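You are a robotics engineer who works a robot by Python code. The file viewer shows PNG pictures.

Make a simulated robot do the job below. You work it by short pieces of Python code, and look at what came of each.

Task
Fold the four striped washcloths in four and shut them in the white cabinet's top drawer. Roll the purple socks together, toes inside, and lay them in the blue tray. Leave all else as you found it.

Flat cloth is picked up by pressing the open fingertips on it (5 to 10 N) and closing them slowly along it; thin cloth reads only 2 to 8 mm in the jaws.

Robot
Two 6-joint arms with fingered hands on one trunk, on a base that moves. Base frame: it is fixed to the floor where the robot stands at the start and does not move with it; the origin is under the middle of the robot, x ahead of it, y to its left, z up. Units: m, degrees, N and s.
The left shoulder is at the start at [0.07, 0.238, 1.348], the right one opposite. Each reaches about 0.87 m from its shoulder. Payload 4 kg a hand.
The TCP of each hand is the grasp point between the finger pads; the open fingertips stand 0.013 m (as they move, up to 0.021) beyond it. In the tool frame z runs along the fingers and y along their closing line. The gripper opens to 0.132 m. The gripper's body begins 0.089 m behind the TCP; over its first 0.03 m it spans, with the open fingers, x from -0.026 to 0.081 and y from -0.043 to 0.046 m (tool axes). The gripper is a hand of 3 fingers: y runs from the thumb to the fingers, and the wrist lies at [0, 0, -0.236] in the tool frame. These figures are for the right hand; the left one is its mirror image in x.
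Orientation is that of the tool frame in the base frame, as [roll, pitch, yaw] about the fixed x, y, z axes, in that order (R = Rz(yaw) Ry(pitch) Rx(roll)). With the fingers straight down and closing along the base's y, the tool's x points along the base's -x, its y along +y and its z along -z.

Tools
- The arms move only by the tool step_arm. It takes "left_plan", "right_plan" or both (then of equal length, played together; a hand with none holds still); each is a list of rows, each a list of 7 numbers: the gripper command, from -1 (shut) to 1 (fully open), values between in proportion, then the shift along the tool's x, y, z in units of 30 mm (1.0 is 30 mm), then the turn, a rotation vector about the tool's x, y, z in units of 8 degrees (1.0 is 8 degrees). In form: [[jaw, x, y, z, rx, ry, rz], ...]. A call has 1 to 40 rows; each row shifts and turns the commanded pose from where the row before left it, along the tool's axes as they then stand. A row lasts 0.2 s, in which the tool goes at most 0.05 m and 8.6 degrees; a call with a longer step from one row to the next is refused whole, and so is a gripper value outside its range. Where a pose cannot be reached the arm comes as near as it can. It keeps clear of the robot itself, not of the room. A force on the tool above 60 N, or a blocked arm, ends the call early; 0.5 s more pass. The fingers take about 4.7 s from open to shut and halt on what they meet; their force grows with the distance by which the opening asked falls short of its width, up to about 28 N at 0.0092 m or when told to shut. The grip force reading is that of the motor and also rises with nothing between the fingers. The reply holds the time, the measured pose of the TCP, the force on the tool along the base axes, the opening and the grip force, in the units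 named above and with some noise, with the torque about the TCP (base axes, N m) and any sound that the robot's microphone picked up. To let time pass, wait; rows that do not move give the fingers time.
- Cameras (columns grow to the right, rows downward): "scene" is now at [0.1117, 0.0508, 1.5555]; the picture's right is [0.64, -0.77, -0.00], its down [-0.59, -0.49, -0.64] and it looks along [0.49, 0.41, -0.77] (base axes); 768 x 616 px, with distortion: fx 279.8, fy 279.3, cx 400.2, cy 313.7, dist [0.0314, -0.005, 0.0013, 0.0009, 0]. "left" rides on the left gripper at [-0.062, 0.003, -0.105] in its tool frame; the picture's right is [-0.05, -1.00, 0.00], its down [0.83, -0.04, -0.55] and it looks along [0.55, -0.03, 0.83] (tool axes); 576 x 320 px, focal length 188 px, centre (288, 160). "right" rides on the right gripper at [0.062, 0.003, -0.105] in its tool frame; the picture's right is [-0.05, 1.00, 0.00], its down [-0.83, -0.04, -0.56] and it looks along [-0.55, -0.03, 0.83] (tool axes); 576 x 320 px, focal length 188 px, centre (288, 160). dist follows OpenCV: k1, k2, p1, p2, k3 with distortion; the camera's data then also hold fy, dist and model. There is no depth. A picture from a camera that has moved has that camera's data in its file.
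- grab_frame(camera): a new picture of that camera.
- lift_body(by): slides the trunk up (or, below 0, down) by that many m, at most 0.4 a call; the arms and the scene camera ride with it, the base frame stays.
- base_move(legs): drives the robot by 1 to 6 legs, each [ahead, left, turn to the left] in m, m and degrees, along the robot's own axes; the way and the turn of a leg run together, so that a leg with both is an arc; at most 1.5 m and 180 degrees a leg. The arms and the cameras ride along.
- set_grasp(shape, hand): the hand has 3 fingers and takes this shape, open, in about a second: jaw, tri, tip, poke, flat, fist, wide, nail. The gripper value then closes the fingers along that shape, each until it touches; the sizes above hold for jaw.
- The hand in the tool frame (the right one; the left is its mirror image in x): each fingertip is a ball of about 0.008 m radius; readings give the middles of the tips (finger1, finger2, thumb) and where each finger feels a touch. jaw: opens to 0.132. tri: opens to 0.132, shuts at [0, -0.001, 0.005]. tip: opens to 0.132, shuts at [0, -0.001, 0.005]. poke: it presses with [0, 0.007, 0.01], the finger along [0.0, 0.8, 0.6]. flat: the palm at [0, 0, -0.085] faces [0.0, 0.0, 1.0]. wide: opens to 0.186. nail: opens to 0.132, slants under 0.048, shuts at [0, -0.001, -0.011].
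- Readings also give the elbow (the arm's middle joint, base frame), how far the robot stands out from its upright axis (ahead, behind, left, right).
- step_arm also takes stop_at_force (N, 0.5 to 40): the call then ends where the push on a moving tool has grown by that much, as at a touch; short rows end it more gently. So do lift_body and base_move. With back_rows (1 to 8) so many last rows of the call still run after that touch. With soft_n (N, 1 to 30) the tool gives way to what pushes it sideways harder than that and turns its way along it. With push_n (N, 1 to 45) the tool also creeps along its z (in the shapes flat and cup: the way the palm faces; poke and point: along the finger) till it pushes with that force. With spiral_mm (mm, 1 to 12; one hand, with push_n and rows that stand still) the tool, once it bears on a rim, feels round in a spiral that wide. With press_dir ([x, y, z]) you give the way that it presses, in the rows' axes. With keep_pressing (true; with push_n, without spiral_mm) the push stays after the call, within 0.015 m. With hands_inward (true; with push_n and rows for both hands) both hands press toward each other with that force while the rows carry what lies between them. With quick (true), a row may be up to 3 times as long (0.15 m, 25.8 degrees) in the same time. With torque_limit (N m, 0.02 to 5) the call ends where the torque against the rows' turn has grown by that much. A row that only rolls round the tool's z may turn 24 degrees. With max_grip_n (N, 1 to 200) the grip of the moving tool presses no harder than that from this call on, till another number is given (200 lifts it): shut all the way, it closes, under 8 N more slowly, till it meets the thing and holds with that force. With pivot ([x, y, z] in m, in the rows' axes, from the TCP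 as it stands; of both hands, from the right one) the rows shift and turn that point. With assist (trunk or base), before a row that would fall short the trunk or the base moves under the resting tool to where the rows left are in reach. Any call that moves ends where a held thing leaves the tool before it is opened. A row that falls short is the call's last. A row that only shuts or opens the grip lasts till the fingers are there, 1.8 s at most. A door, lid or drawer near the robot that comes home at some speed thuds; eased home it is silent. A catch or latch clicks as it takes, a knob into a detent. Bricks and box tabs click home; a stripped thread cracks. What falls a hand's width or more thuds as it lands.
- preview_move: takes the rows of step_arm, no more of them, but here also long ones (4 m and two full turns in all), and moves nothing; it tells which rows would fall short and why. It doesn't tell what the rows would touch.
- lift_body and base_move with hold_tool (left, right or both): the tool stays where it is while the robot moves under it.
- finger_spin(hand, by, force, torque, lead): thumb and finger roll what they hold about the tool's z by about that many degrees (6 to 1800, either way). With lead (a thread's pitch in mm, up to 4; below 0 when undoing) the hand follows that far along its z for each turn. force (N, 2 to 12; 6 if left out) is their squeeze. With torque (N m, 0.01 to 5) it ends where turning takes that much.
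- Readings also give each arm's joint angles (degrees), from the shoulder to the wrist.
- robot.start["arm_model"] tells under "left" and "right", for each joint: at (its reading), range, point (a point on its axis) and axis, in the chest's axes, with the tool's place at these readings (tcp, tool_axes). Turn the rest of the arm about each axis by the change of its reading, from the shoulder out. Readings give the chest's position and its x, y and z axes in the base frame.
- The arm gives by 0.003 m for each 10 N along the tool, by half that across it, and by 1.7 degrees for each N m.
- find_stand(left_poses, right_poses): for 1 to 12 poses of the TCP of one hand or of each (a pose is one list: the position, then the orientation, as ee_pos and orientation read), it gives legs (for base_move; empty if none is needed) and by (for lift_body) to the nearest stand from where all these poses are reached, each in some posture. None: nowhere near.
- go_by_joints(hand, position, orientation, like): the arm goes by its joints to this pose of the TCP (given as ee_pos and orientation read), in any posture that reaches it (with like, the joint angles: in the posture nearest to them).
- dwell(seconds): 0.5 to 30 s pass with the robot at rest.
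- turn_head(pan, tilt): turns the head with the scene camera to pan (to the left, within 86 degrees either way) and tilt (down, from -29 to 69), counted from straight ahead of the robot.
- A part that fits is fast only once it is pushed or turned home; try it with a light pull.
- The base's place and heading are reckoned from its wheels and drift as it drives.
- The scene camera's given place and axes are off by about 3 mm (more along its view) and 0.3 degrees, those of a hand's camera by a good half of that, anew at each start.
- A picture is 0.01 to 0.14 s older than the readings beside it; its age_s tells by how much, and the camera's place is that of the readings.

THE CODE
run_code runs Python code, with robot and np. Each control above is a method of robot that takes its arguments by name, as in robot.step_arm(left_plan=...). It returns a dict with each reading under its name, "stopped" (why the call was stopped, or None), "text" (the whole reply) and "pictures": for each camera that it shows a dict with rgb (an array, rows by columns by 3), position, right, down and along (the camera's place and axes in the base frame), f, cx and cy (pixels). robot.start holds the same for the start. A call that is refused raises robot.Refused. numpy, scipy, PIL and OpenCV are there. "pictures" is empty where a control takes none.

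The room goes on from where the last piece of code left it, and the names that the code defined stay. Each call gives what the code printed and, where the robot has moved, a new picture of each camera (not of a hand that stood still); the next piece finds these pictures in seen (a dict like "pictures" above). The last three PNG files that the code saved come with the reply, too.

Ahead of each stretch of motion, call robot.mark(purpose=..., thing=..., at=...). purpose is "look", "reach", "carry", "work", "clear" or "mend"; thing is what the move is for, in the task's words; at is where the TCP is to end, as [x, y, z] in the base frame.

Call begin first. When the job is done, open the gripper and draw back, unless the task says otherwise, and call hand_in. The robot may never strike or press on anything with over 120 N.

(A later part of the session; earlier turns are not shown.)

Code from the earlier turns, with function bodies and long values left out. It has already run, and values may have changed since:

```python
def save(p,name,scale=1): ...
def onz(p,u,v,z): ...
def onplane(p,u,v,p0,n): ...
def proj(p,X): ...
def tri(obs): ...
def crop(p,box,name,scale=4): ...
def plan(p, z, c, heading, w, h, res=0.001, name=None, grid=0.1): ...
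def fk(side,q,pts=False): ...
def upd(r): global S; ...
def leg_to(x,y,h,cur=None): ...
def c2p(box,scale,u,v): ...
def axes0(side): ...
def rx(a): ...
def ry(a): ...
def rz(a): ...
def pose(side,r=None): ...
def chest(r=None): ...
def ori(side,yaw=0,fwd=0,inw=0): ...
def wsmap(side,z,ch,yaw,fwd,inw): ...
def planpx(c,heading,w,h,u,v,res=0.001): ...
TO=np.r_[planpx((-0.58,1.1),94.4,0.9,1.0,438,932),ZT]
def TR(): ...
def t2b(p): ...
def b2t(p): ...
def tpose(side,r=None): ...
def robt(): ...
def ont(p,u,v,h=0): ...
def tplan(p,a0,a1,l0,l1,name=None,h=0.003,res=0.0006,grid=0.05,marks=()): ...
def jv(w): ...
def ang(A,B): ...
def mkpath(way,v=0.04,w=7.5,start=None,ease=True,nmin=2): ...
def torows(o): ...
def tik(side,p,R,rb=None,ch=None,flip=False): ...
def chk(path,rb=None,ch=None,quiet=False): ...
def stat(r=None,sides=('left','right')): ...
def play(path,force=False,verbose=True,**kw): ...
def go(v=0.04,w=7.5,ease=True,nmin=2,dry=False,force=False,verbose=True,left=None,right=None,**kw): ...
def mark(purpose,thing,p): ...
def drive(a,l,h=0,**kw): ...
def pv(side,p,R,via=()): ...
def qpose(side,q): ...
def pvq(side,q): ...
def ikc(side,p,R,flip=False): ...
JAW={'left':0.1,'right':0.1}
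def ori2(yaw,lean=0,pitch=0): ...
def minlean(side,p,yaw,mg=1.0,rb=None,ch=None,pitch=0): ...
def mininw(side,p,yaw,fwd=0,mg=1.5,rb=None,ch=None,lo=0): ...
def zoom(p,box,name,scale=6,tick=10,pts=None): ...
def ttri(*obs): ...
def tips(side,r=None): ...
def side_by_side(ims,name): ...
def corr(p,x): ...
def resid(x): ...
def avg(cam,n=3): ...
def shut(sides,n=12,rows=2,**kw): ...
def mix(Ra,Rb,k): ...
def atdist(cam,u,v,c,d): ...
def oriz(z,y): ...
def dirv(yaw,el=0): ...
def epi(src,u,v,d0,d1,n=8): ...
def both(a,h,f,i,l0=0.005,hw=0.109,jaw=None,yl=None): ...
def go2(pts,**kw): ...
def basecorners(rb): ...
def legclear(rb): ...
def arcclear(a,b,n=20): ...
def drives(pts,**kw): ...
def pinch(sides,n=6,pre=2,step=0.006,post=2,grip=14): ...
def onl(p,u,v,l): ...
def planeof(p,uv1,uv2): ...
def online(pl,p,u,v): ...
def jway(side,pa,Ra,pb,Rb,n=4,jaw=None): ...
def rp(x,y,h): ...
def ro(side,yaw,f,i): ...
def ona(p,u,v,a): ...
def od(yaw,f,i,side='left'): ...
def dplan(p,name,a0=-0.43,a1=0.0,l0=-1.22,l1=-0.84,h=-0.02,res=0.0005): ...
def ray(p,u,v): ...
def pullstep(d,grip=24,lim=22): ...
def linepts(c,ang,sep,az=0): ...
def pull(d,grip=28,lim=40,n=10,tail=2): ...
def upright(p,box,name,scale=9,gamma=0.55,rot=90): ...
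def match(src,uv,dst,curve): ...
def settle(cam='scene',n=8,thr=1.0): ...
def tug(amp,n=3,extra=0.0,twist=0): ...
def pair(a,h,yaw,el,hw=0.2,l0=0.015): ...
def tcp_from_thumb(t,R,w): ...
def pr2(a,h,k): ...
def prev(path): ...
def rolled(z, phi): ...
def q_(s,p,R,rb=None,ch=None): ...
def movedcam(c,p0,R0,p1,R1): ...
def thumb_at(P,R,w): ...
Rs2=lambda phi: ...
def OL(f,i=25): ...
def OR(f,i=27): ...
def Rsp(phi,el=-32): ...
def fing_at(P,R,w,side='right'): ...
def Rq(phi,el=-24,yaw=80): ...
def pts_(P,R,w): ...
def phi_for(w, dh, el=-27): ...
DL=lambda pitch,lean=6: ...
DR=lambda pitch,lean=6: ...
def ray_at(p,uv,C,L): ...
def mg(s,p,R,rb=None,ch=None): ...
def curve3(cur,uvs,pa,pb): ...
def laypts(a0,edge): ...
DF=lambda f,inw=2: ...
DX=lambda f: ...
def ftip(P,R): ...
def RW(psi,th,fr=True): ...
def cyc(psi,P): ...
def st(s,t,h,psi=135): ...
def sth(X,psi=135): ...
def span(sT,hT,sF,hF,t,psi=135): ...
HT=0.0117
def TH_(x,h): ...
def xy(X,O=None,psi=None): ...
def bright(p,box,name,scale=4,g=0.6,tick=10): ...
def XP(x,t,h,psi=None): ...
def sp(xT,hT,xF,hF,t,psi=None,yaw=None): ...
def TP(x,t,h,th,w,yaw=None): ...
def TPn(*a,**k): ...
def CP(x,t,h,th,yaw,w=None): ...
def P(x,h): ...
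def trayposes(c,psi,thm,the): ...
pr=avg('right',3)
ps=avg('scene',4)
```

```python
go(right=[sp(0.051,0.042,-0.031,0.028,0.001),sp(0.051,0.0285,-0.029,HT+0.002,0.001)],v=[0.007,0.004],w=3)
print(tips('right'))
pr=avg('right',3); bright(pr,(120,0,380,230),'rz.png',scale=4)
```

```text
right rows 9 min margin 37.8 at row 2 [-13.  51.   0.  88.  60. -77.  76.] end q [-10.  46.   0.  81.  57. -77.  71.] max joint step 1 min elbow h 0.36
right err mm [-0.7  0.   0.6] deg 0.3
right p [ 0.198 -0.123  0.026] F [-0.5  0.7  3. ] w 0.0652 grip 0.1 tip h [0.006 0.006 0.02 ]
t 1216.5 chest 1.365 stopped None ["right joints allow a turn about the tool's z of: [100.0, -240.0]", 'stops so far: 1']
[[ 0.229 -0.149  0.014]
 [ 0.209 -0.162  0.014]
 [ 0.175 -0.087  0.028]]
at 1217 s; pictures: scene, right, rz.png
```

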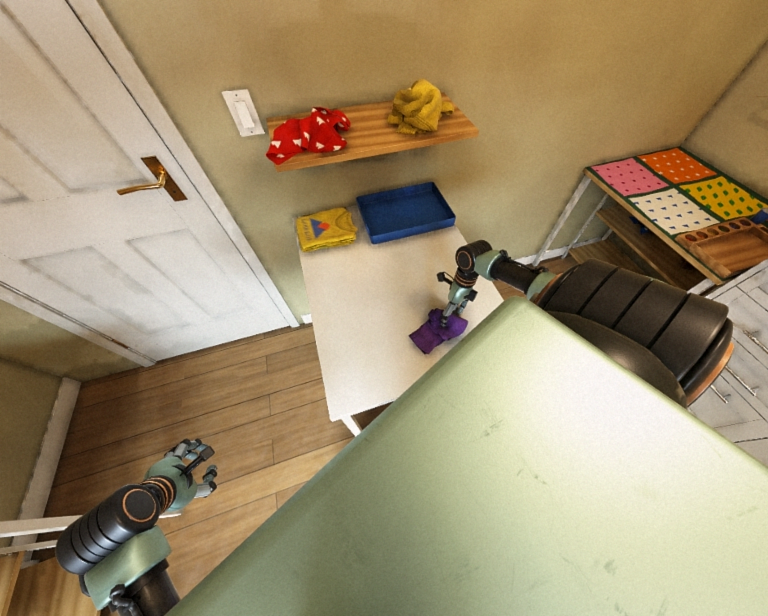

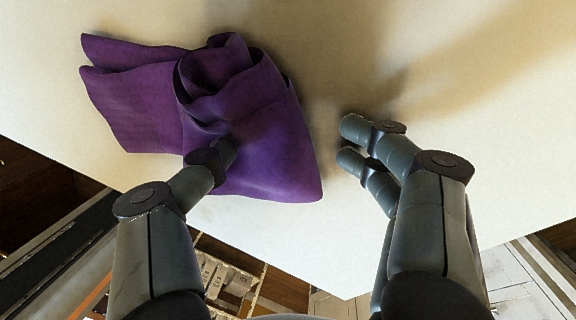

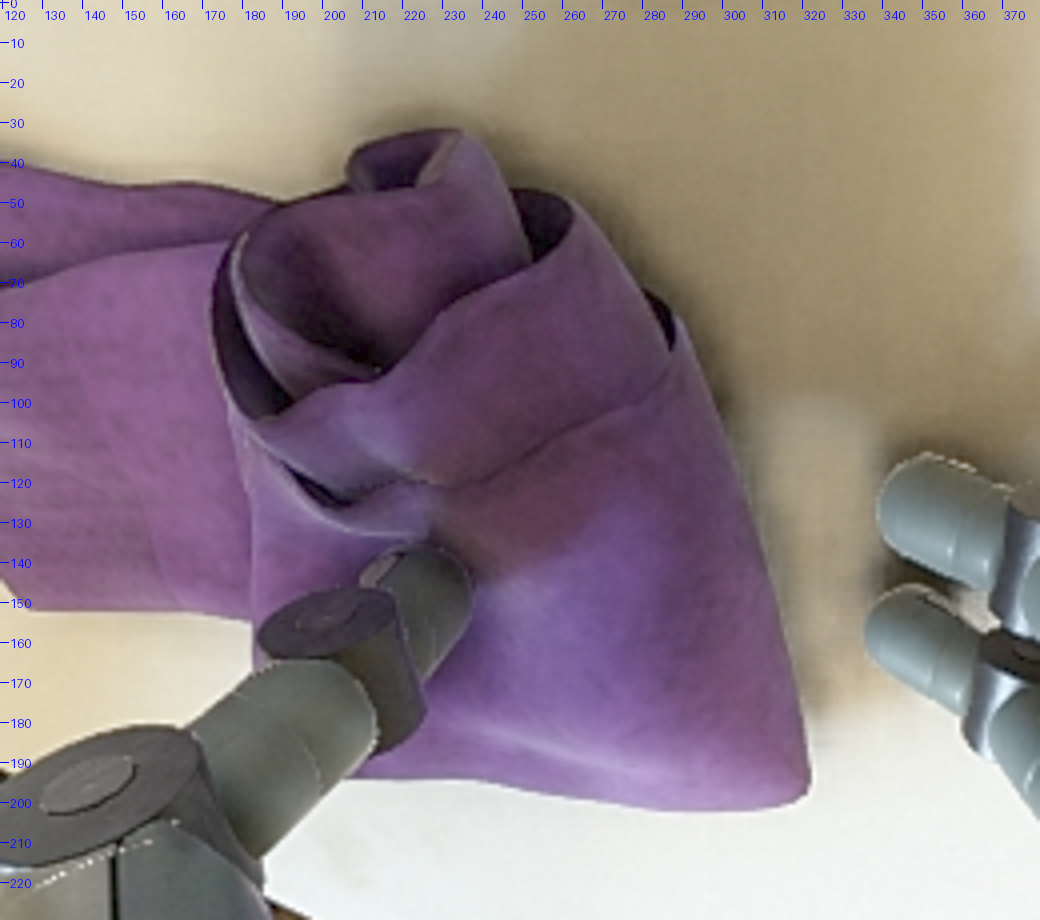

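```python
mark('work','purple socks',sp(0.05,0.028,0.013,HT,0.0)[0])
go(right=[sp(0.051,0.028,-0.015,HT,0.001),sp(0.051,0.028,-0.001,HT,0.001),sp(0.051,0.028,0.013,HT,0.001)],v=0.0025,w=2)
print(tips('right'))
pr=avg('right',3); bright(pr,(140,0,400,230),'rz.png',scale=4)
```

```text
right rows 11 min margin 33.6 at row 11 [ -6.  45.   0.  73.  68. -81.  63.] end q [ -6.  45.   0.  73.  68. -81.  63.] max joint step 2 min elbow h 0.36
right err mm [ 0.9 -0.3  0.3] deg 0.0
right p [ 0.189 -0.106  0.024] F [-0.7 -0.8  4.1] w 0.0221 grip 3.2 tip h [0.007 0.006 0.021]
t 1219.3 chest 1.365 stopped None ["right joints allow a turn about the tool's z of: [100.0, -230.0]", 'stops so far: 1']
[[ 0.206 -0.111  0.015]
 [ 0.186 -0.124  0.014]
 [ 0.18  -0.092  0.029]]
at 1220 s; pictures: scene, right, rz.png
```

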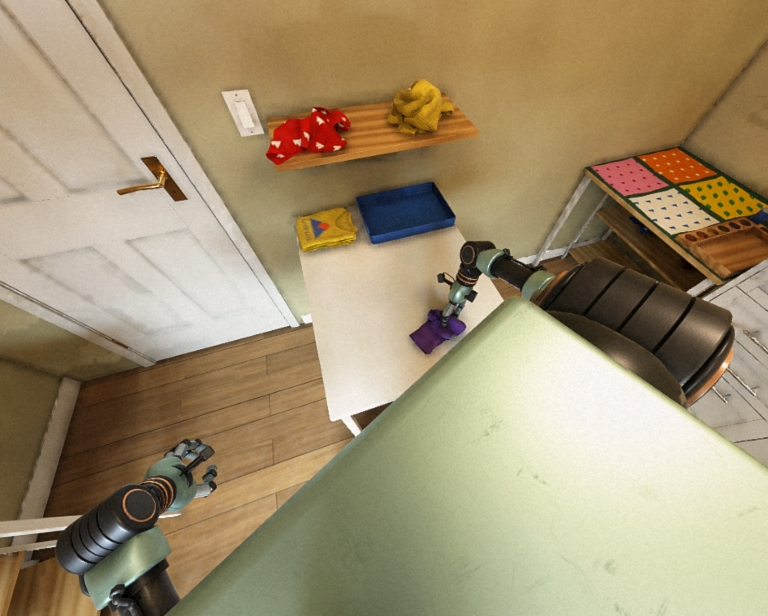

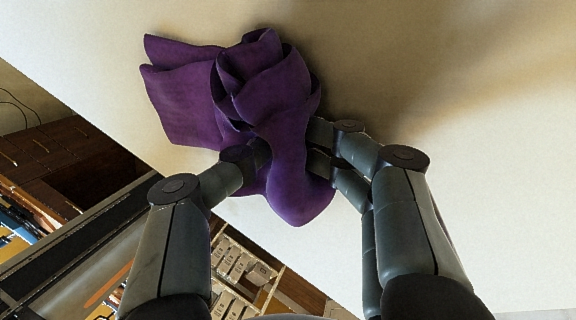

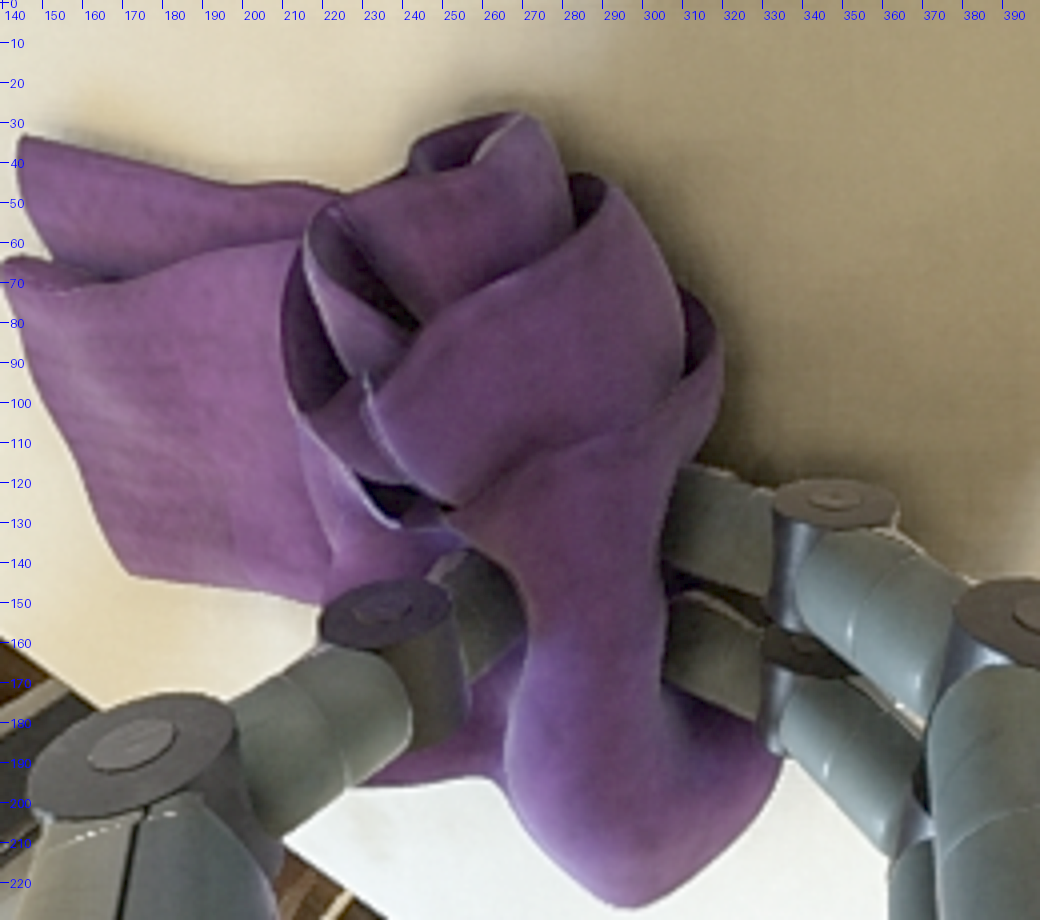

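```python
go(right=[sp(0.053,0.028,0.018,HT,0.001)],v=0.0025,w=2)
shut(['right'],10)
p,R=tpose('right'); print(p,tips('right'))
mark('carry','purple socks',p+[0,0,0.045]+0.012*dirv(120,0))
go(right=[(p+[0,0,0.015],RW(123,22),None),(p+[0,0,0.045]+0.012*dirv(120,0),RW(123,10),None)],v=0.006,w=3)
pr=avg('right',3); bright(pr,(140,0,400,230),'rz.png',scale=4)
ps=avg('scene',5); bright(ps,(400,285,490,365),'sz.png',scale=10)
```

```text
right rows 4 min margin 32.8 at row 4 [ -5.  45.   0.  71.  69. -82.  61.] end q [ -5.  45.   0.  71.  69. -82.  61.] max joint step 0 min elbow h 0.36
right err mm [-0.  -0.3  0.3] deg 0.3
right p [ 0.186 -0.103  0.024] F [-0.3 -0.4  3.4] w 0.0224 grip 0.0 tip h [0.004 0.004 0.02 ]
t 1220.8 chest 1.365 stopped None ["right joints allow a turn about the tool's z of: [110.0, -230.0]", 'stops so far: 1']
right p [ 0.186 -0.103  0.025] F [-0.9  0.4  4.4] w 0.005 grip 9.8 tip h [0.01  0.009 0.019]
t 1222.9 chest 1.365 stopped None ['left_mean force: [-0.35, -0.25, 0.95]', 'right_mean force: [0.33, -0.48, 4.23]', "right joints allow a turn about the tool's z of: [110.0, -230.0]", 'stops so far: 1']
[ 0.186 -0.103  0.025] [[ 0.196 -0.097  0.018]
 [ 0.177 -0.111  0.017]
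 [ 0.175 -0.086  0.027]]
right rows 10 min margin 33.1 at row 1 [ -6.  45.   0.  73.  69. -82.  62.] end q [-16.  52.   0.  96.  61. -78.  83.] max joint step 3 min elbow h 0.36
right err mm [-0.1  0.2 -1.3] deg 0.2
right p [ 0.18  -0.092  0.068] F [-1.3  0.2  0.3] w 0.0039 grip 9.6 tip h [0.054 0.053 0.059]
t 1225.3 chest 1.365 stopped None ["right joints allow a turn about the tool's z of: [80.0, -250.0]", 'stops so far: 1']
at 1227 s; pictures: scene, right, rz.png, sz.png
```

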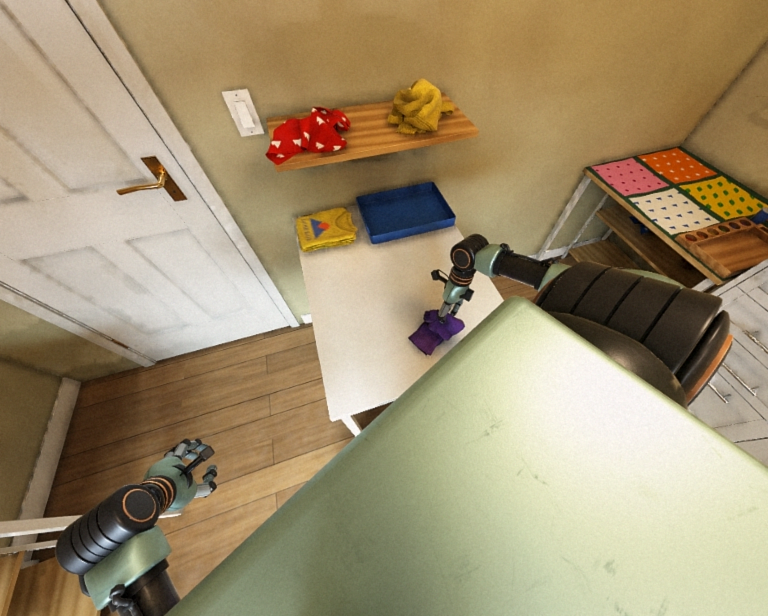

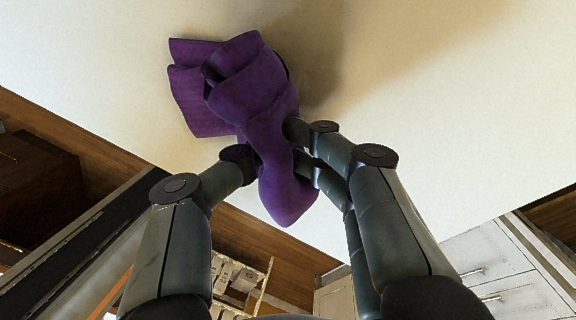

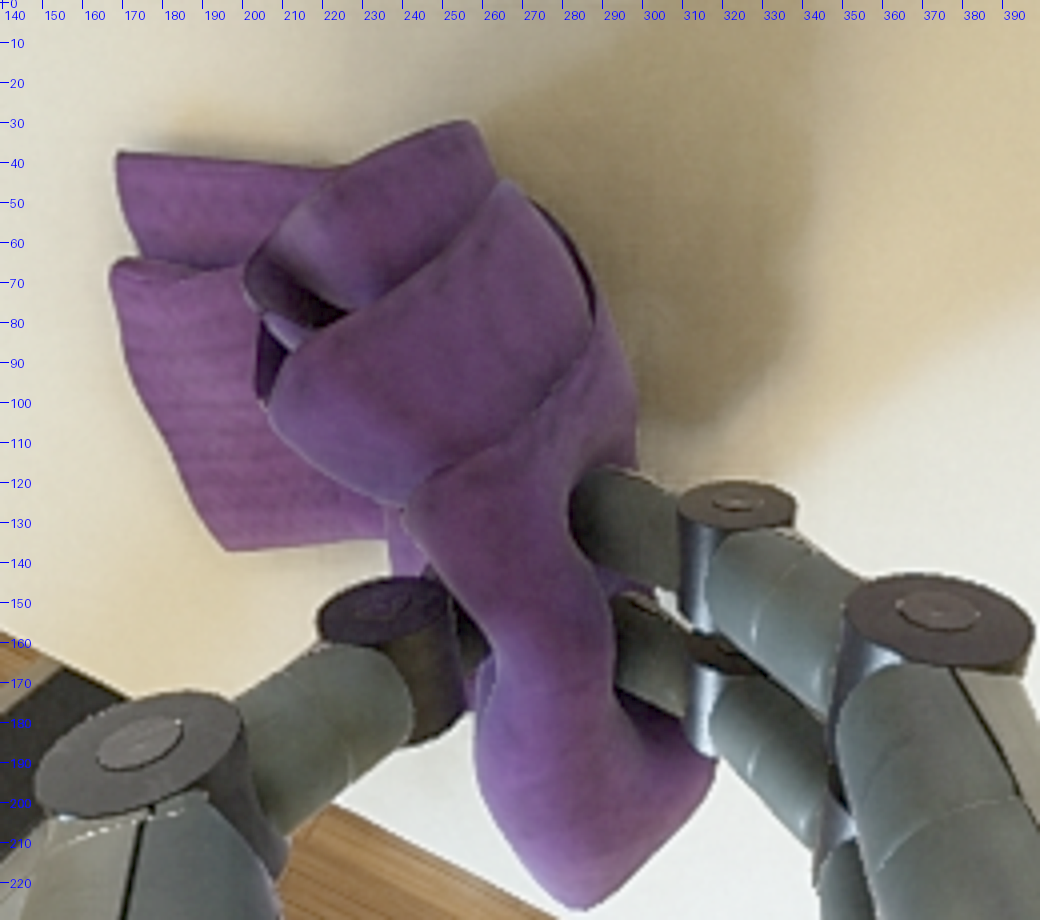

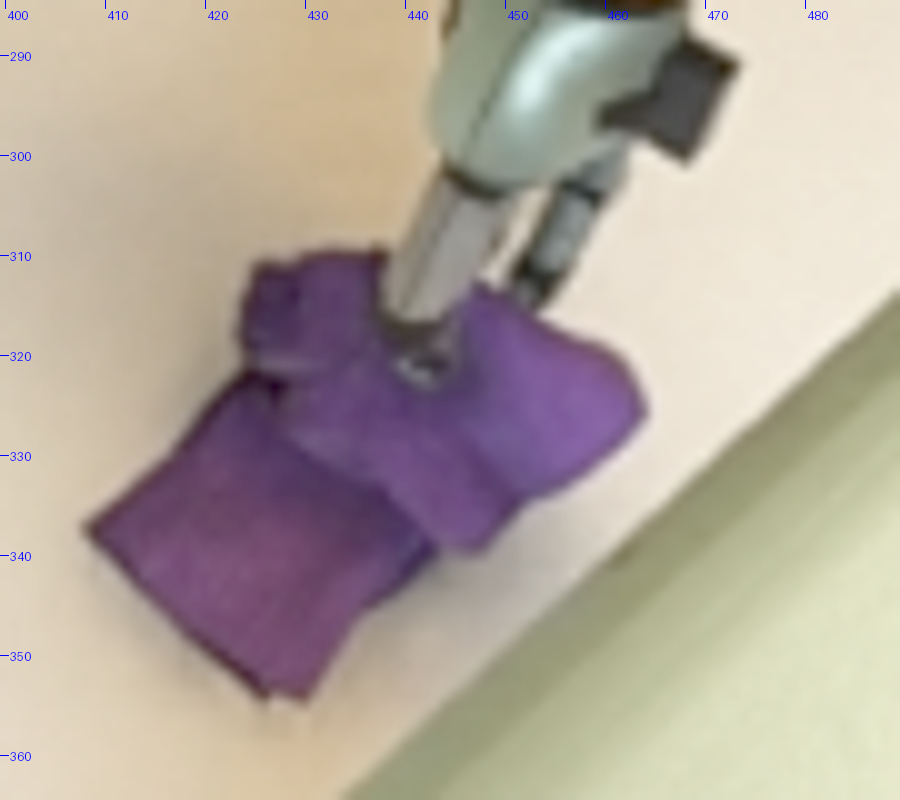

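```python
c1=ont(ps,408.3,337.3,0.006); c2=ont(ps,429,354.3,0.006); cu=(c1+c2)/2
G,_=tpose('right'); O=np.array([G[0],G[1],0.]); PSI=109
print(c1,c2,xy(cu))
xc=xy(cu)[0]
for q in (CP(xc-0.025,0,0.047,-35,95),CP(xc-0.025,0,0.047,-30,97)): print(q[0],mg('right',q[0],q[1]))
mark('work','purple socks',XP(xc-0.025,0,0.047))
go(right=[CP(0.03,0,0.072,-8,112),CP(xc-0.052,0,0.065,-24,102),CP(xc-0.032,0,0.053,-34,96)],v=0.007,w=4)
print(tips('right'))
pr=avg('right',3); bright(pr,(170,0,430,230),'rz.png',scale=4)
tplan(pr,0.06,0.30,-0.2,0.08,'plan2.png',0.008,0.0003,grid=0.02)
```

```text
[0.177 0.028 0.006] [ 0.103 -0.012  0.006] [ 0.16  -0.028  0.006]
[0.136 0.036 0.047] 0
[0.136 0.036 0.047] 2
right rows 22 min margin 1.5 at row 22 [  -5.   -8.    0.   97.  -41. -100.  103.] end q [  -5.   -8.    0.   97.  -41. -100.  103.] max joint step 7 min elbow h 0.27
right err mm [-0.6  1.1  0.9] deg 0.2
right p [0.137 0.03  0.054] F [-1.3  0.4  0.9] w 0.0042 grip 10.1 tip h [0.043 0.044 0.033]
t 1232.4 chest 1.365 stopped None ["right joints allow a turn about the tool's z of: [70.0, -270.0]", 'stops so far: 1']
[[0.15  0.025 0.051]
 [0.126 0.021 0.052]
 [0.136 0.043 0.041]]
at 1233 s; pictures: scene, right, rz.png, plan2.png
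```

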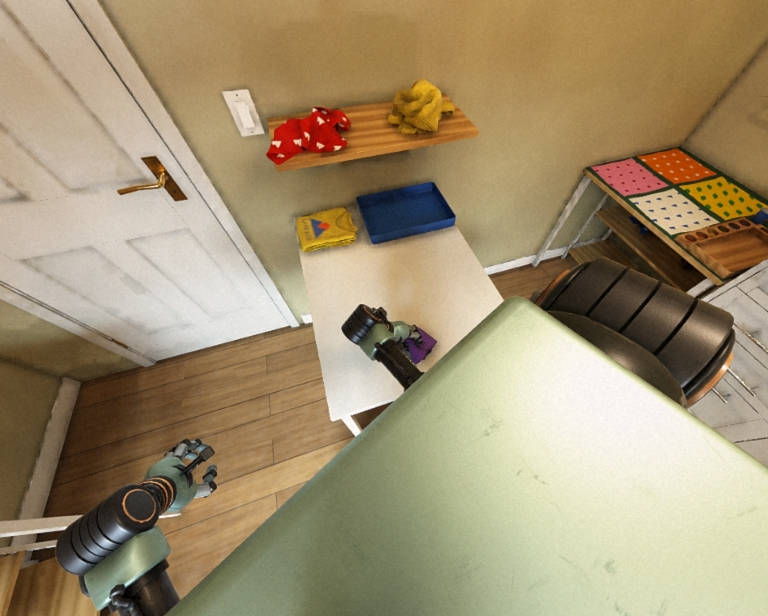

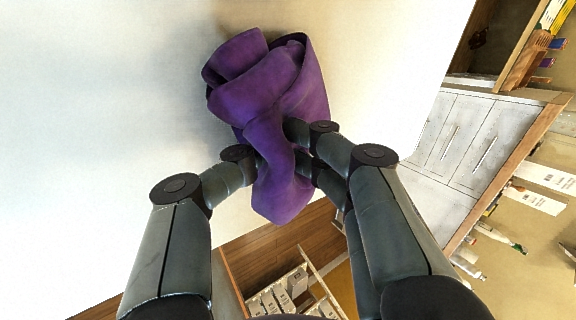

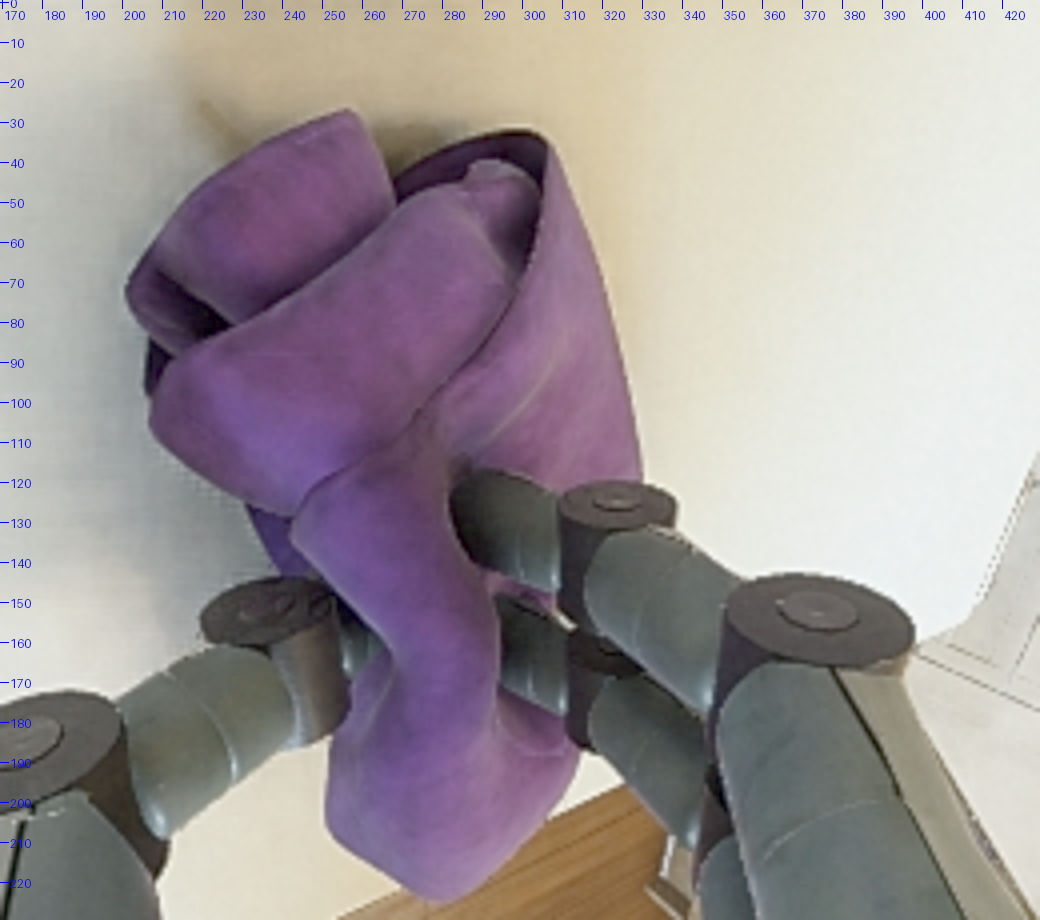

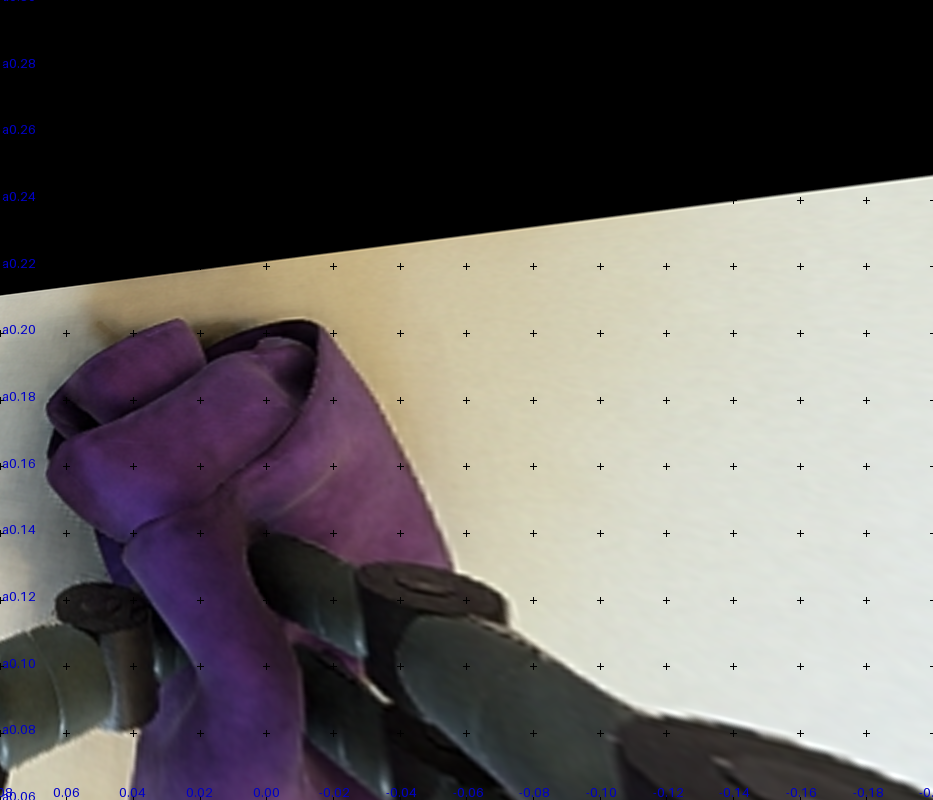

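```python
ps=avg('scene',6); bright(ps,(380,305,460,385),'sz.png',scale=11)
tplan(ps,0.06,0.30,-0.14,0.14,'plan.png',0.02,0.0003,grid=0.02)
for uv in [(256,27),(201,72),(207,100),(283,45),(305,33),(330,120),(232,127),(244,143),(275,224)]:
    print(uv,[np.round(ont(pr,*uv,h),3)[:2].tolist() for h in (0.005,0.025,0.045,0.065)])
```

```text
(256, 27) [[0.205, 0.026], [0.203, 0.035], [0.201, 0.045], [0.199, 0.055]]
(201, 72) [[0.178, 0.065], [0.18, 0.069], [0.182, 0.073], [0.184, 0.078]]
(207, 100) [[0.161, 0.065], [0.165, 0.069], [0.17, 0.073], [0.174, 0.077]]
(283, 45) [[0.195, 0.004], [0.195, 0.017], [0.194, 0.03], [0.194, 0.043]]
(305, 33) [[0.204, -0.016], [0.202, -0.0], [0.201, 0.015], [0.199, 0.031]]
(330, 120) [[0.127, -0.059], [0.137, -0.037], [0.146, -0.015], [0.155, 0.007]]
(232, 127) [[0.139, 0.05], [0.146, 0.056], [0.154, 0.063], [0.162, 0.069]]
(244, 143) [[0.123, 0.042], [0.133, 0.049], [0.143, 0.056], [0.153, 0.064]]
(275, 224) [[0.006, 0.011], [0.033, 0.023], [0.059, 0.035], [0.086, 0.047]]
at 1237 s; pictures: sz.png, plan.png
```

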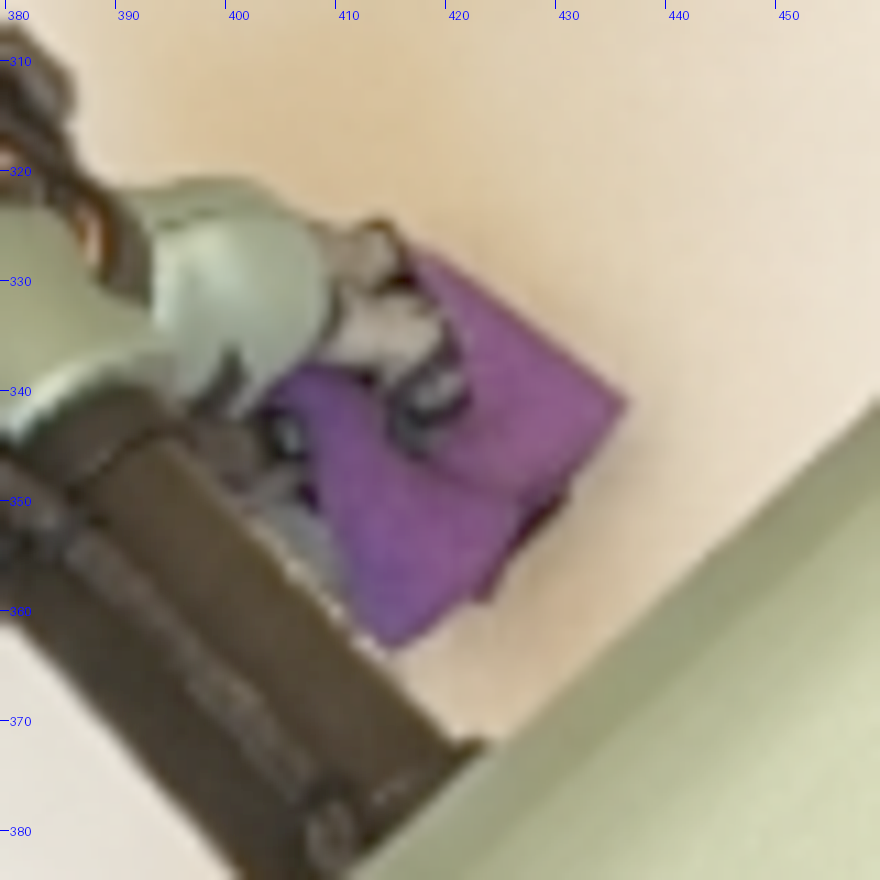

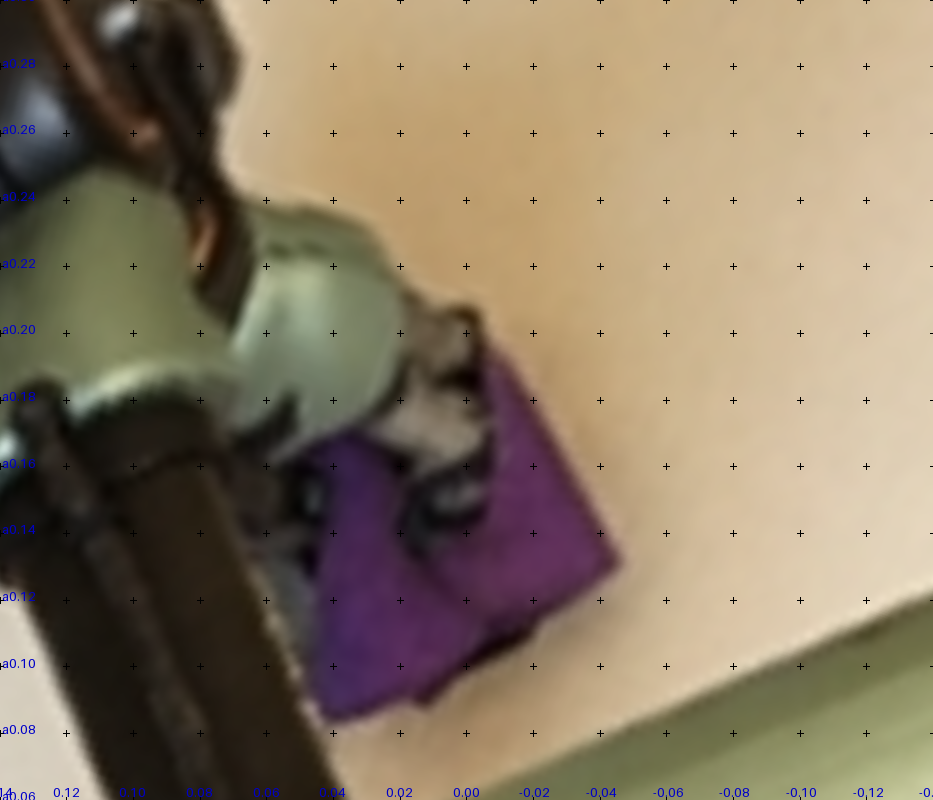

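```python
G,_=tpose('right'); O=np.array([G[0],G[1],0.]); PSI=116; d=dirv(PSI,0)
mark('mend','purple socks',XP(-0.028,0,0.047))
go(right=[CP(-0.014,0,0.053,-37,96),CP(-0.028,0,0.048,-39,96)],v=0.005,w=3)
print(tips('right'))
pr=avg('right',3); bright(pr,(170,0,430,230),'rz.png',scale=4)
ps=avg('scene',5); tplan(ps,0.06,0.30,-0.14,0.14,'plan.png',0.02,0.0003,grid=0.02)
```

```text
right rows 8 min margin 1.3 at row 1 [  -5.   -8.    0.   96.  -41. -100.  103.] end q [  -3.   -5.    0.   92.  -43. -100.  104.] max joint step 1 min elbow h 0.27
right err mm [ 0.1 -0.6 -0.3] deg 0.2
right p [0.15  0.004 0.048] F [-1.4  1.1  1.6] w 0.0042 grip 10.1 tip h [0.039 0.038 0.025]
t 1239.4 chest 1.365 stopped None ["right joints allow a turn about the tool's z of: [60.0, -270.0]", 'stops so far: 1']
[[ 0.163 -0.002  0.047]
 [ 0.139 -0.005  0.046]
 [ 0.149  0.016  0.033]]
at 1241 s; pictures: scene, right, rz.png, plan.png
```

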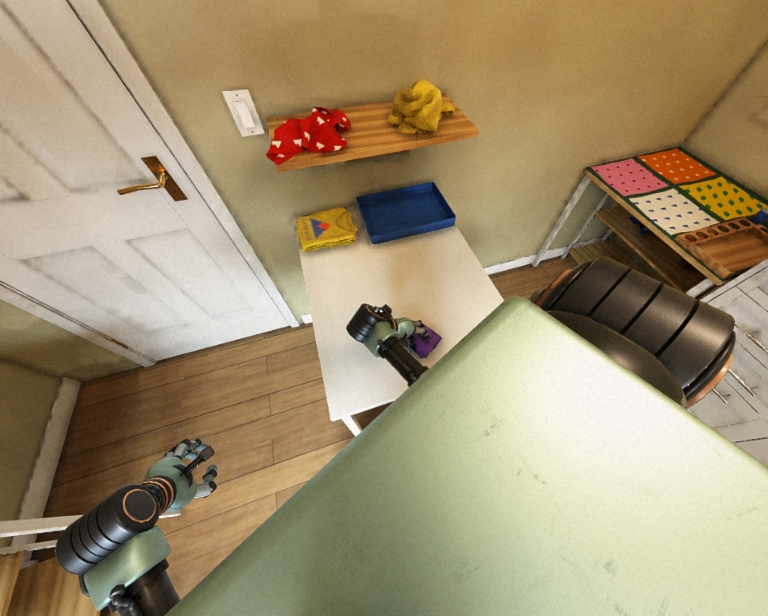

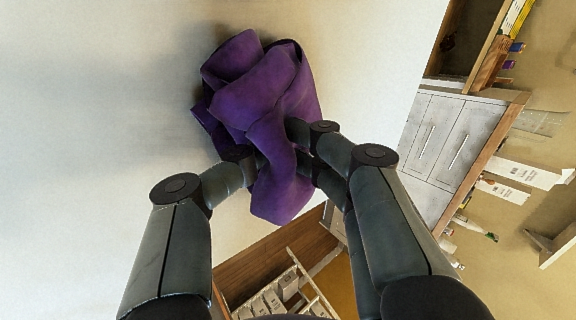

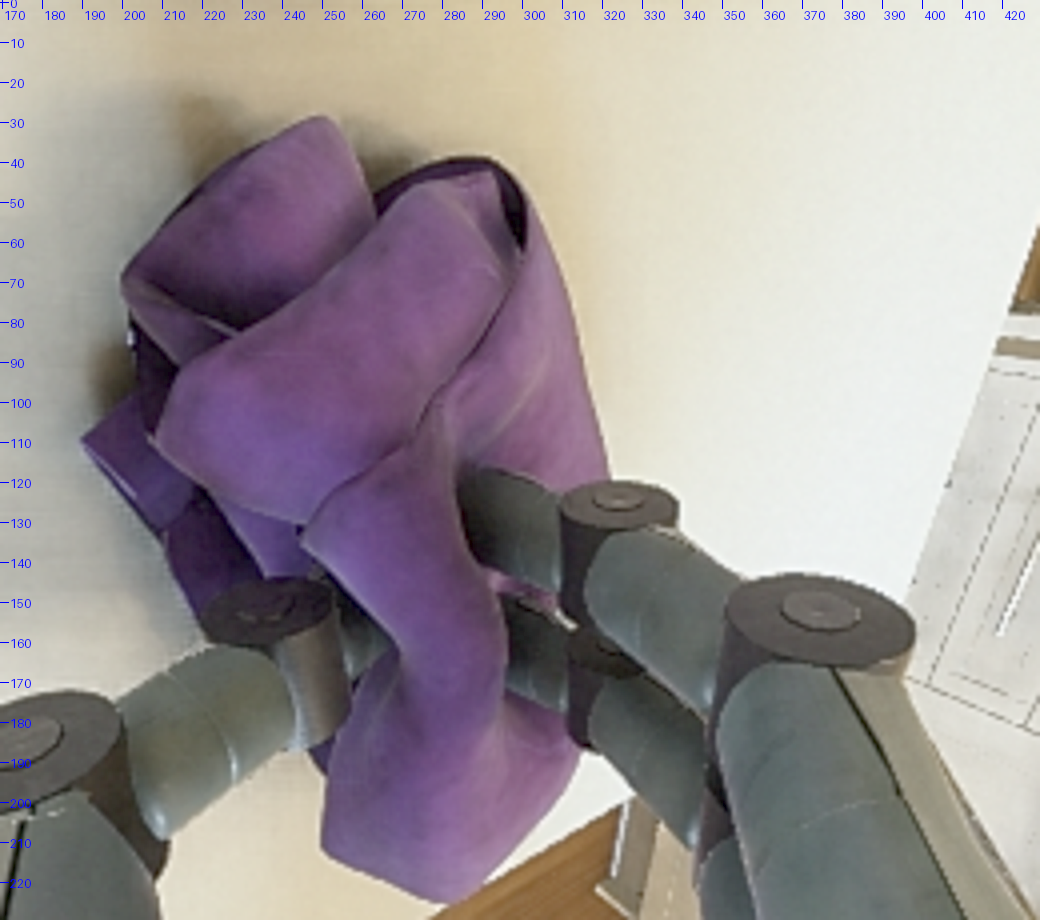

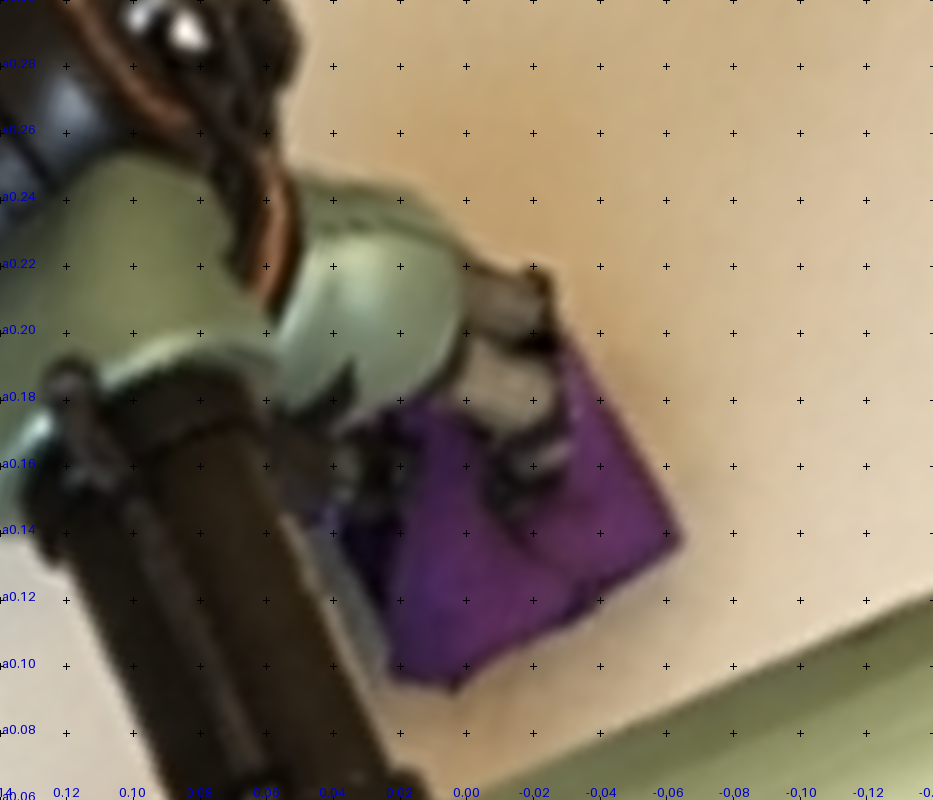

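```python
G,_=tpose('right'); O=np.array([G[0],G[1],0.]); PSI=106; d=dirv(PSI,0)
mark('clear','purple socks',XP(0.015,0,0.085))
JAW['right']=0.004
go(right=[CP(0.008,0,0.049,-28,98,0.018),CP(0.019,0,0.051,-14,101,0.034)],v=0.005,w=3)
pr=avg('right',3); bright(pr,(190,0,450,230),'rz0.png',scale=3)
go(right=[CP(0.027,0,0.058,-6,103,0.044),CP(0.022,0.003,0.074,-3,106,0.058),CP(0.0,0.008,0.092,0,110,0.08)],v=0.006,w=3)
print(tips('right'))
pr=avg('right',3); bright(pr,(200,0,400,180),'rz.png',scale=5)
ps=avg('scene',5); tplan(ps,0.06,0.30,-0.14,0.14,'plan.png',0.02,0.0003,grid=0.02)
```

```text
right rows 11 min margin 4.4 at row 1 [  -4.   -5.    0.   93.  -41. -100.  104.] end q [  -9.    8.    0.  106.   -6. -100.  102.] max joint step 4 min elbow h 0.27
right err mm [ 0.2 -0.2 -0.3] deg 0.3
right p [0.145 0.022 0.051] F [-1.5  0.3  0.6] w 0.0339 grip 0.1 tip h [0.044 0.043 0.033]
t 1244.1 chest 1.365 stopped None ["right joints allow a turn about the tool's z of: [70.0, -270.0]", 'stops so far: 1']
right rows 13 min margin 14.6 at row 8 [ -10.   21.    0.  112.   19. -100.  104.] end q [-11.  29.   0. 112.  29. -98. 104.] max joint step 5 min elbow h 0.27
right err mm [ 0.2  0.4 -0.1] deg 0.2
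right p [0.158 0.007 0.092] F [-1.3  0.3  0.6] w 0.0784 grip 0.1 tip h [0.078 0.079 0.079]
t 1248.2 chest 1.365 stopped None ["right joints allow a turn about the tool's z of: [60.0, -270.0]", 'stops so far: 1']
[[ 0.185 -0.033  0.086]
 [ 0.163 -0.042  0.087]
 [ 0.141  0.053  0.087]]
at 1248 s; pictures: scene, right, rz0.png, rz.png, plan.png
```

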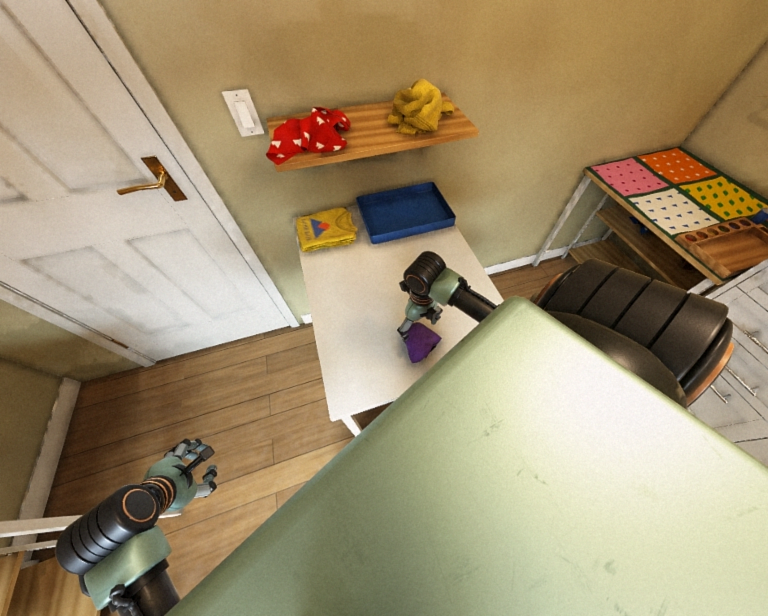

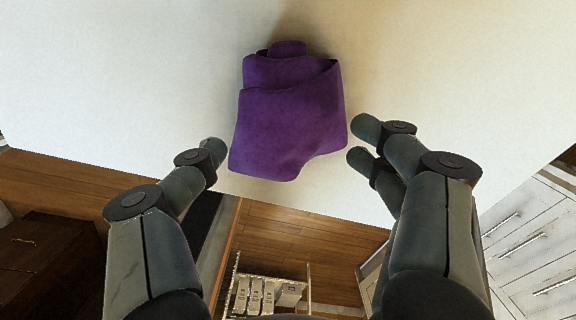

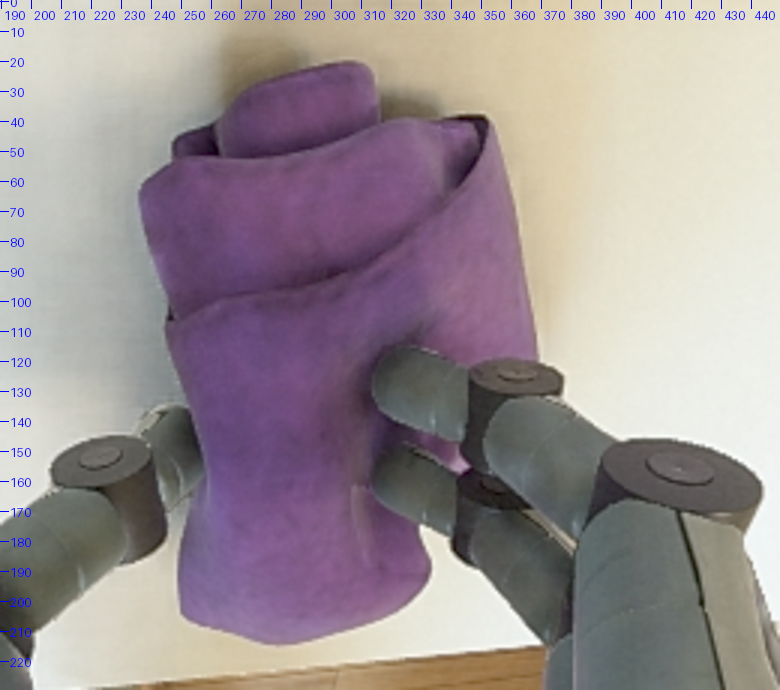

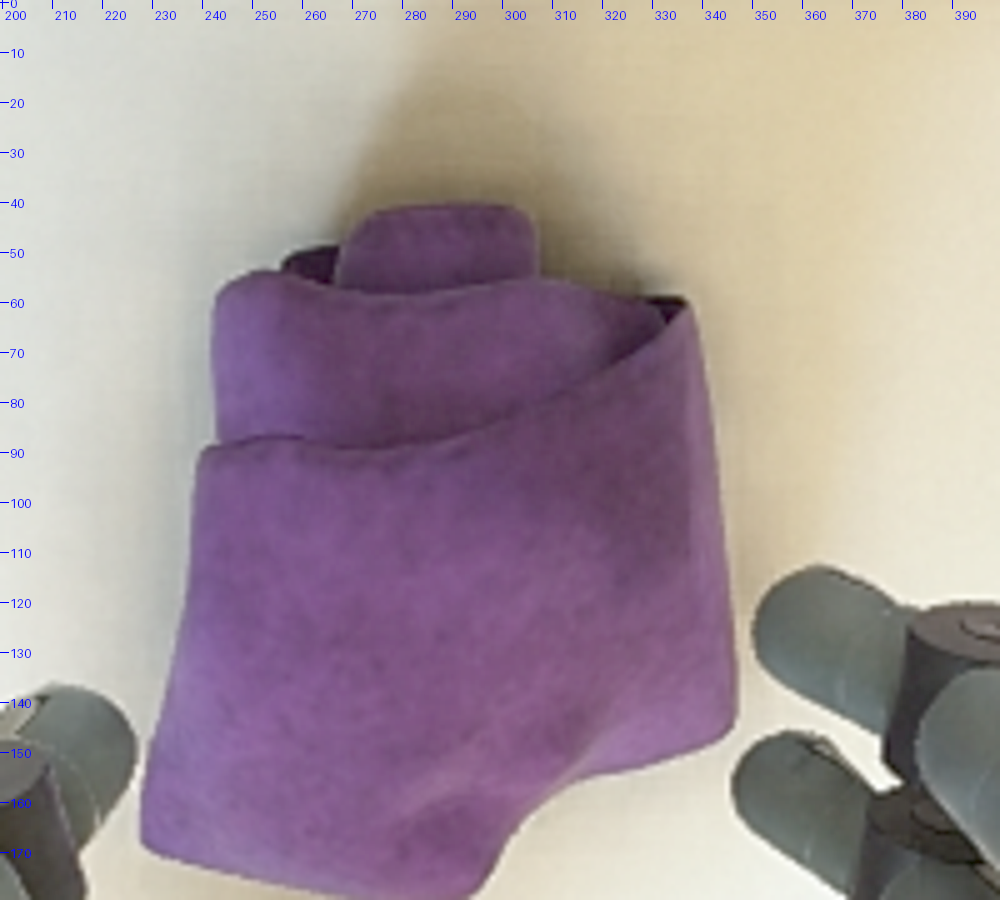

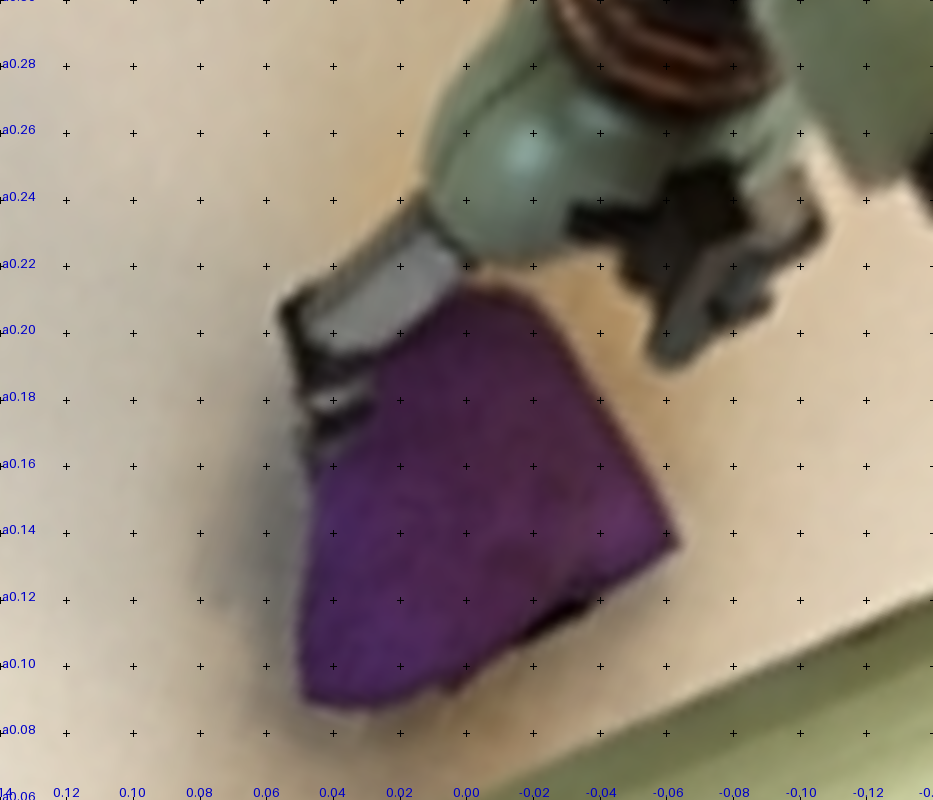

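```python
def RA(yaw,pitch):
    z=np.sin(np.radians(pitch))*dirv(yaw,0)+np.array([0,0,-np.cos(np.radians(pitch))]); y=-dirv(yaw+90,0); return np.column_stack([np.cross(y,z),y,z])
print(np.round(RA(12,0)-RW(102,0),3).max())
for pit in (35,40,45,50):
    print(pit,[q_('right',np.array([0.156,-0.002,h]),RA(12,pit)) for h in (0.028,0.13)])
for rb in [(-0.06,0,6),(-0.04,0,5),(-0.08,0,6)]:
  for ch in (1.365,1.33,1.305):
    print(rb,ch,[[mg('right',np.array(p),RA(y,pit),np.array(rb,float),ch) for p in [(0.45,-0.14,0.14),(0.60,-0.09,0.125),(0.69,-0.09,0.09),(0.69,-0.16,0.03)]] for y,pit in ((15,45),(25,45),(25,52))])
print(arcclear((-0.31,0.188,23.2),(-0.29,0,4)),arcclear((-0.29,0,4),(-0.06,0,6)),arcclear((-0.31,0.188,23.2),(-0.27,0,4)))
tplan(pr,0.06,0.26,-0.1,0.1,'plan2.png',0.03,0.00025,grid=0.02,marks=[(0.156,-0.002,0)])
```

```text
0.0
35 ['[-35  24   0 112   3 -43 119] m31', '[-41  43   0 131   6 -56 137] m13']
40 ['[-37  22   0 110  -3 -36 122] m29', '[-44  40   0 130  -1 -50 139] m14']
45 ['[-38  20   0 109 -10 -28 127] m28', '[-46  37   0 129  -9 -44 142] m15']
50 ['[-39  19   0 106 -21 -21 136] m27', '[-48  34   0 127 -18 -38 146] m17']
(-0.06, 0, 6) 1.365 [[3, 1, 9, 7], [11, 5, 12, -99], [13, 6, 12, -99]]
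(-0.06, 0, 6) 1.33 [[3, 0, 8, 16], [12, 5, 12, 20], [14, 6, 11, 19]]
(-0.06, 0, 6) 1.305 [[2, 0, 8, 16], [12, 5, 12, 19], [14, 6, 11, 19]]
(-0.04, 0, 5) 1.365 [[1, -1, 6, 15], [9, 4, 10, 13], [11, 5, 10, 12]]
(-0.04, 0, 5) 1.33 [[-1, -2, 6, 14], [9, 3, 9, 17], [11, 4, 9, 17]]
(-0.04, 0, 5) 1.305 [[-2, -3, 5, 14], [9, 3, 9, 17], [12, 4, 9, 17]]
(-0.08, 0, 6) 1.365 [[4, 2, 11, -99], [12, 7, 14, -99], [13, 7, 14, -99]]
(-0.08, 0, 6) 1.33 [[4, 2, 10, 12], [12, 6, 14, 3], [14, 7, 13, 5]]
(-0.08, 0, 6) 1.305 [[3, 1, 10, 17], [12, 6, 13, 17], [14, 6, 13, 19]]
0.084 0.034 0.071
at 1248 s; pictures: plan2.png
```

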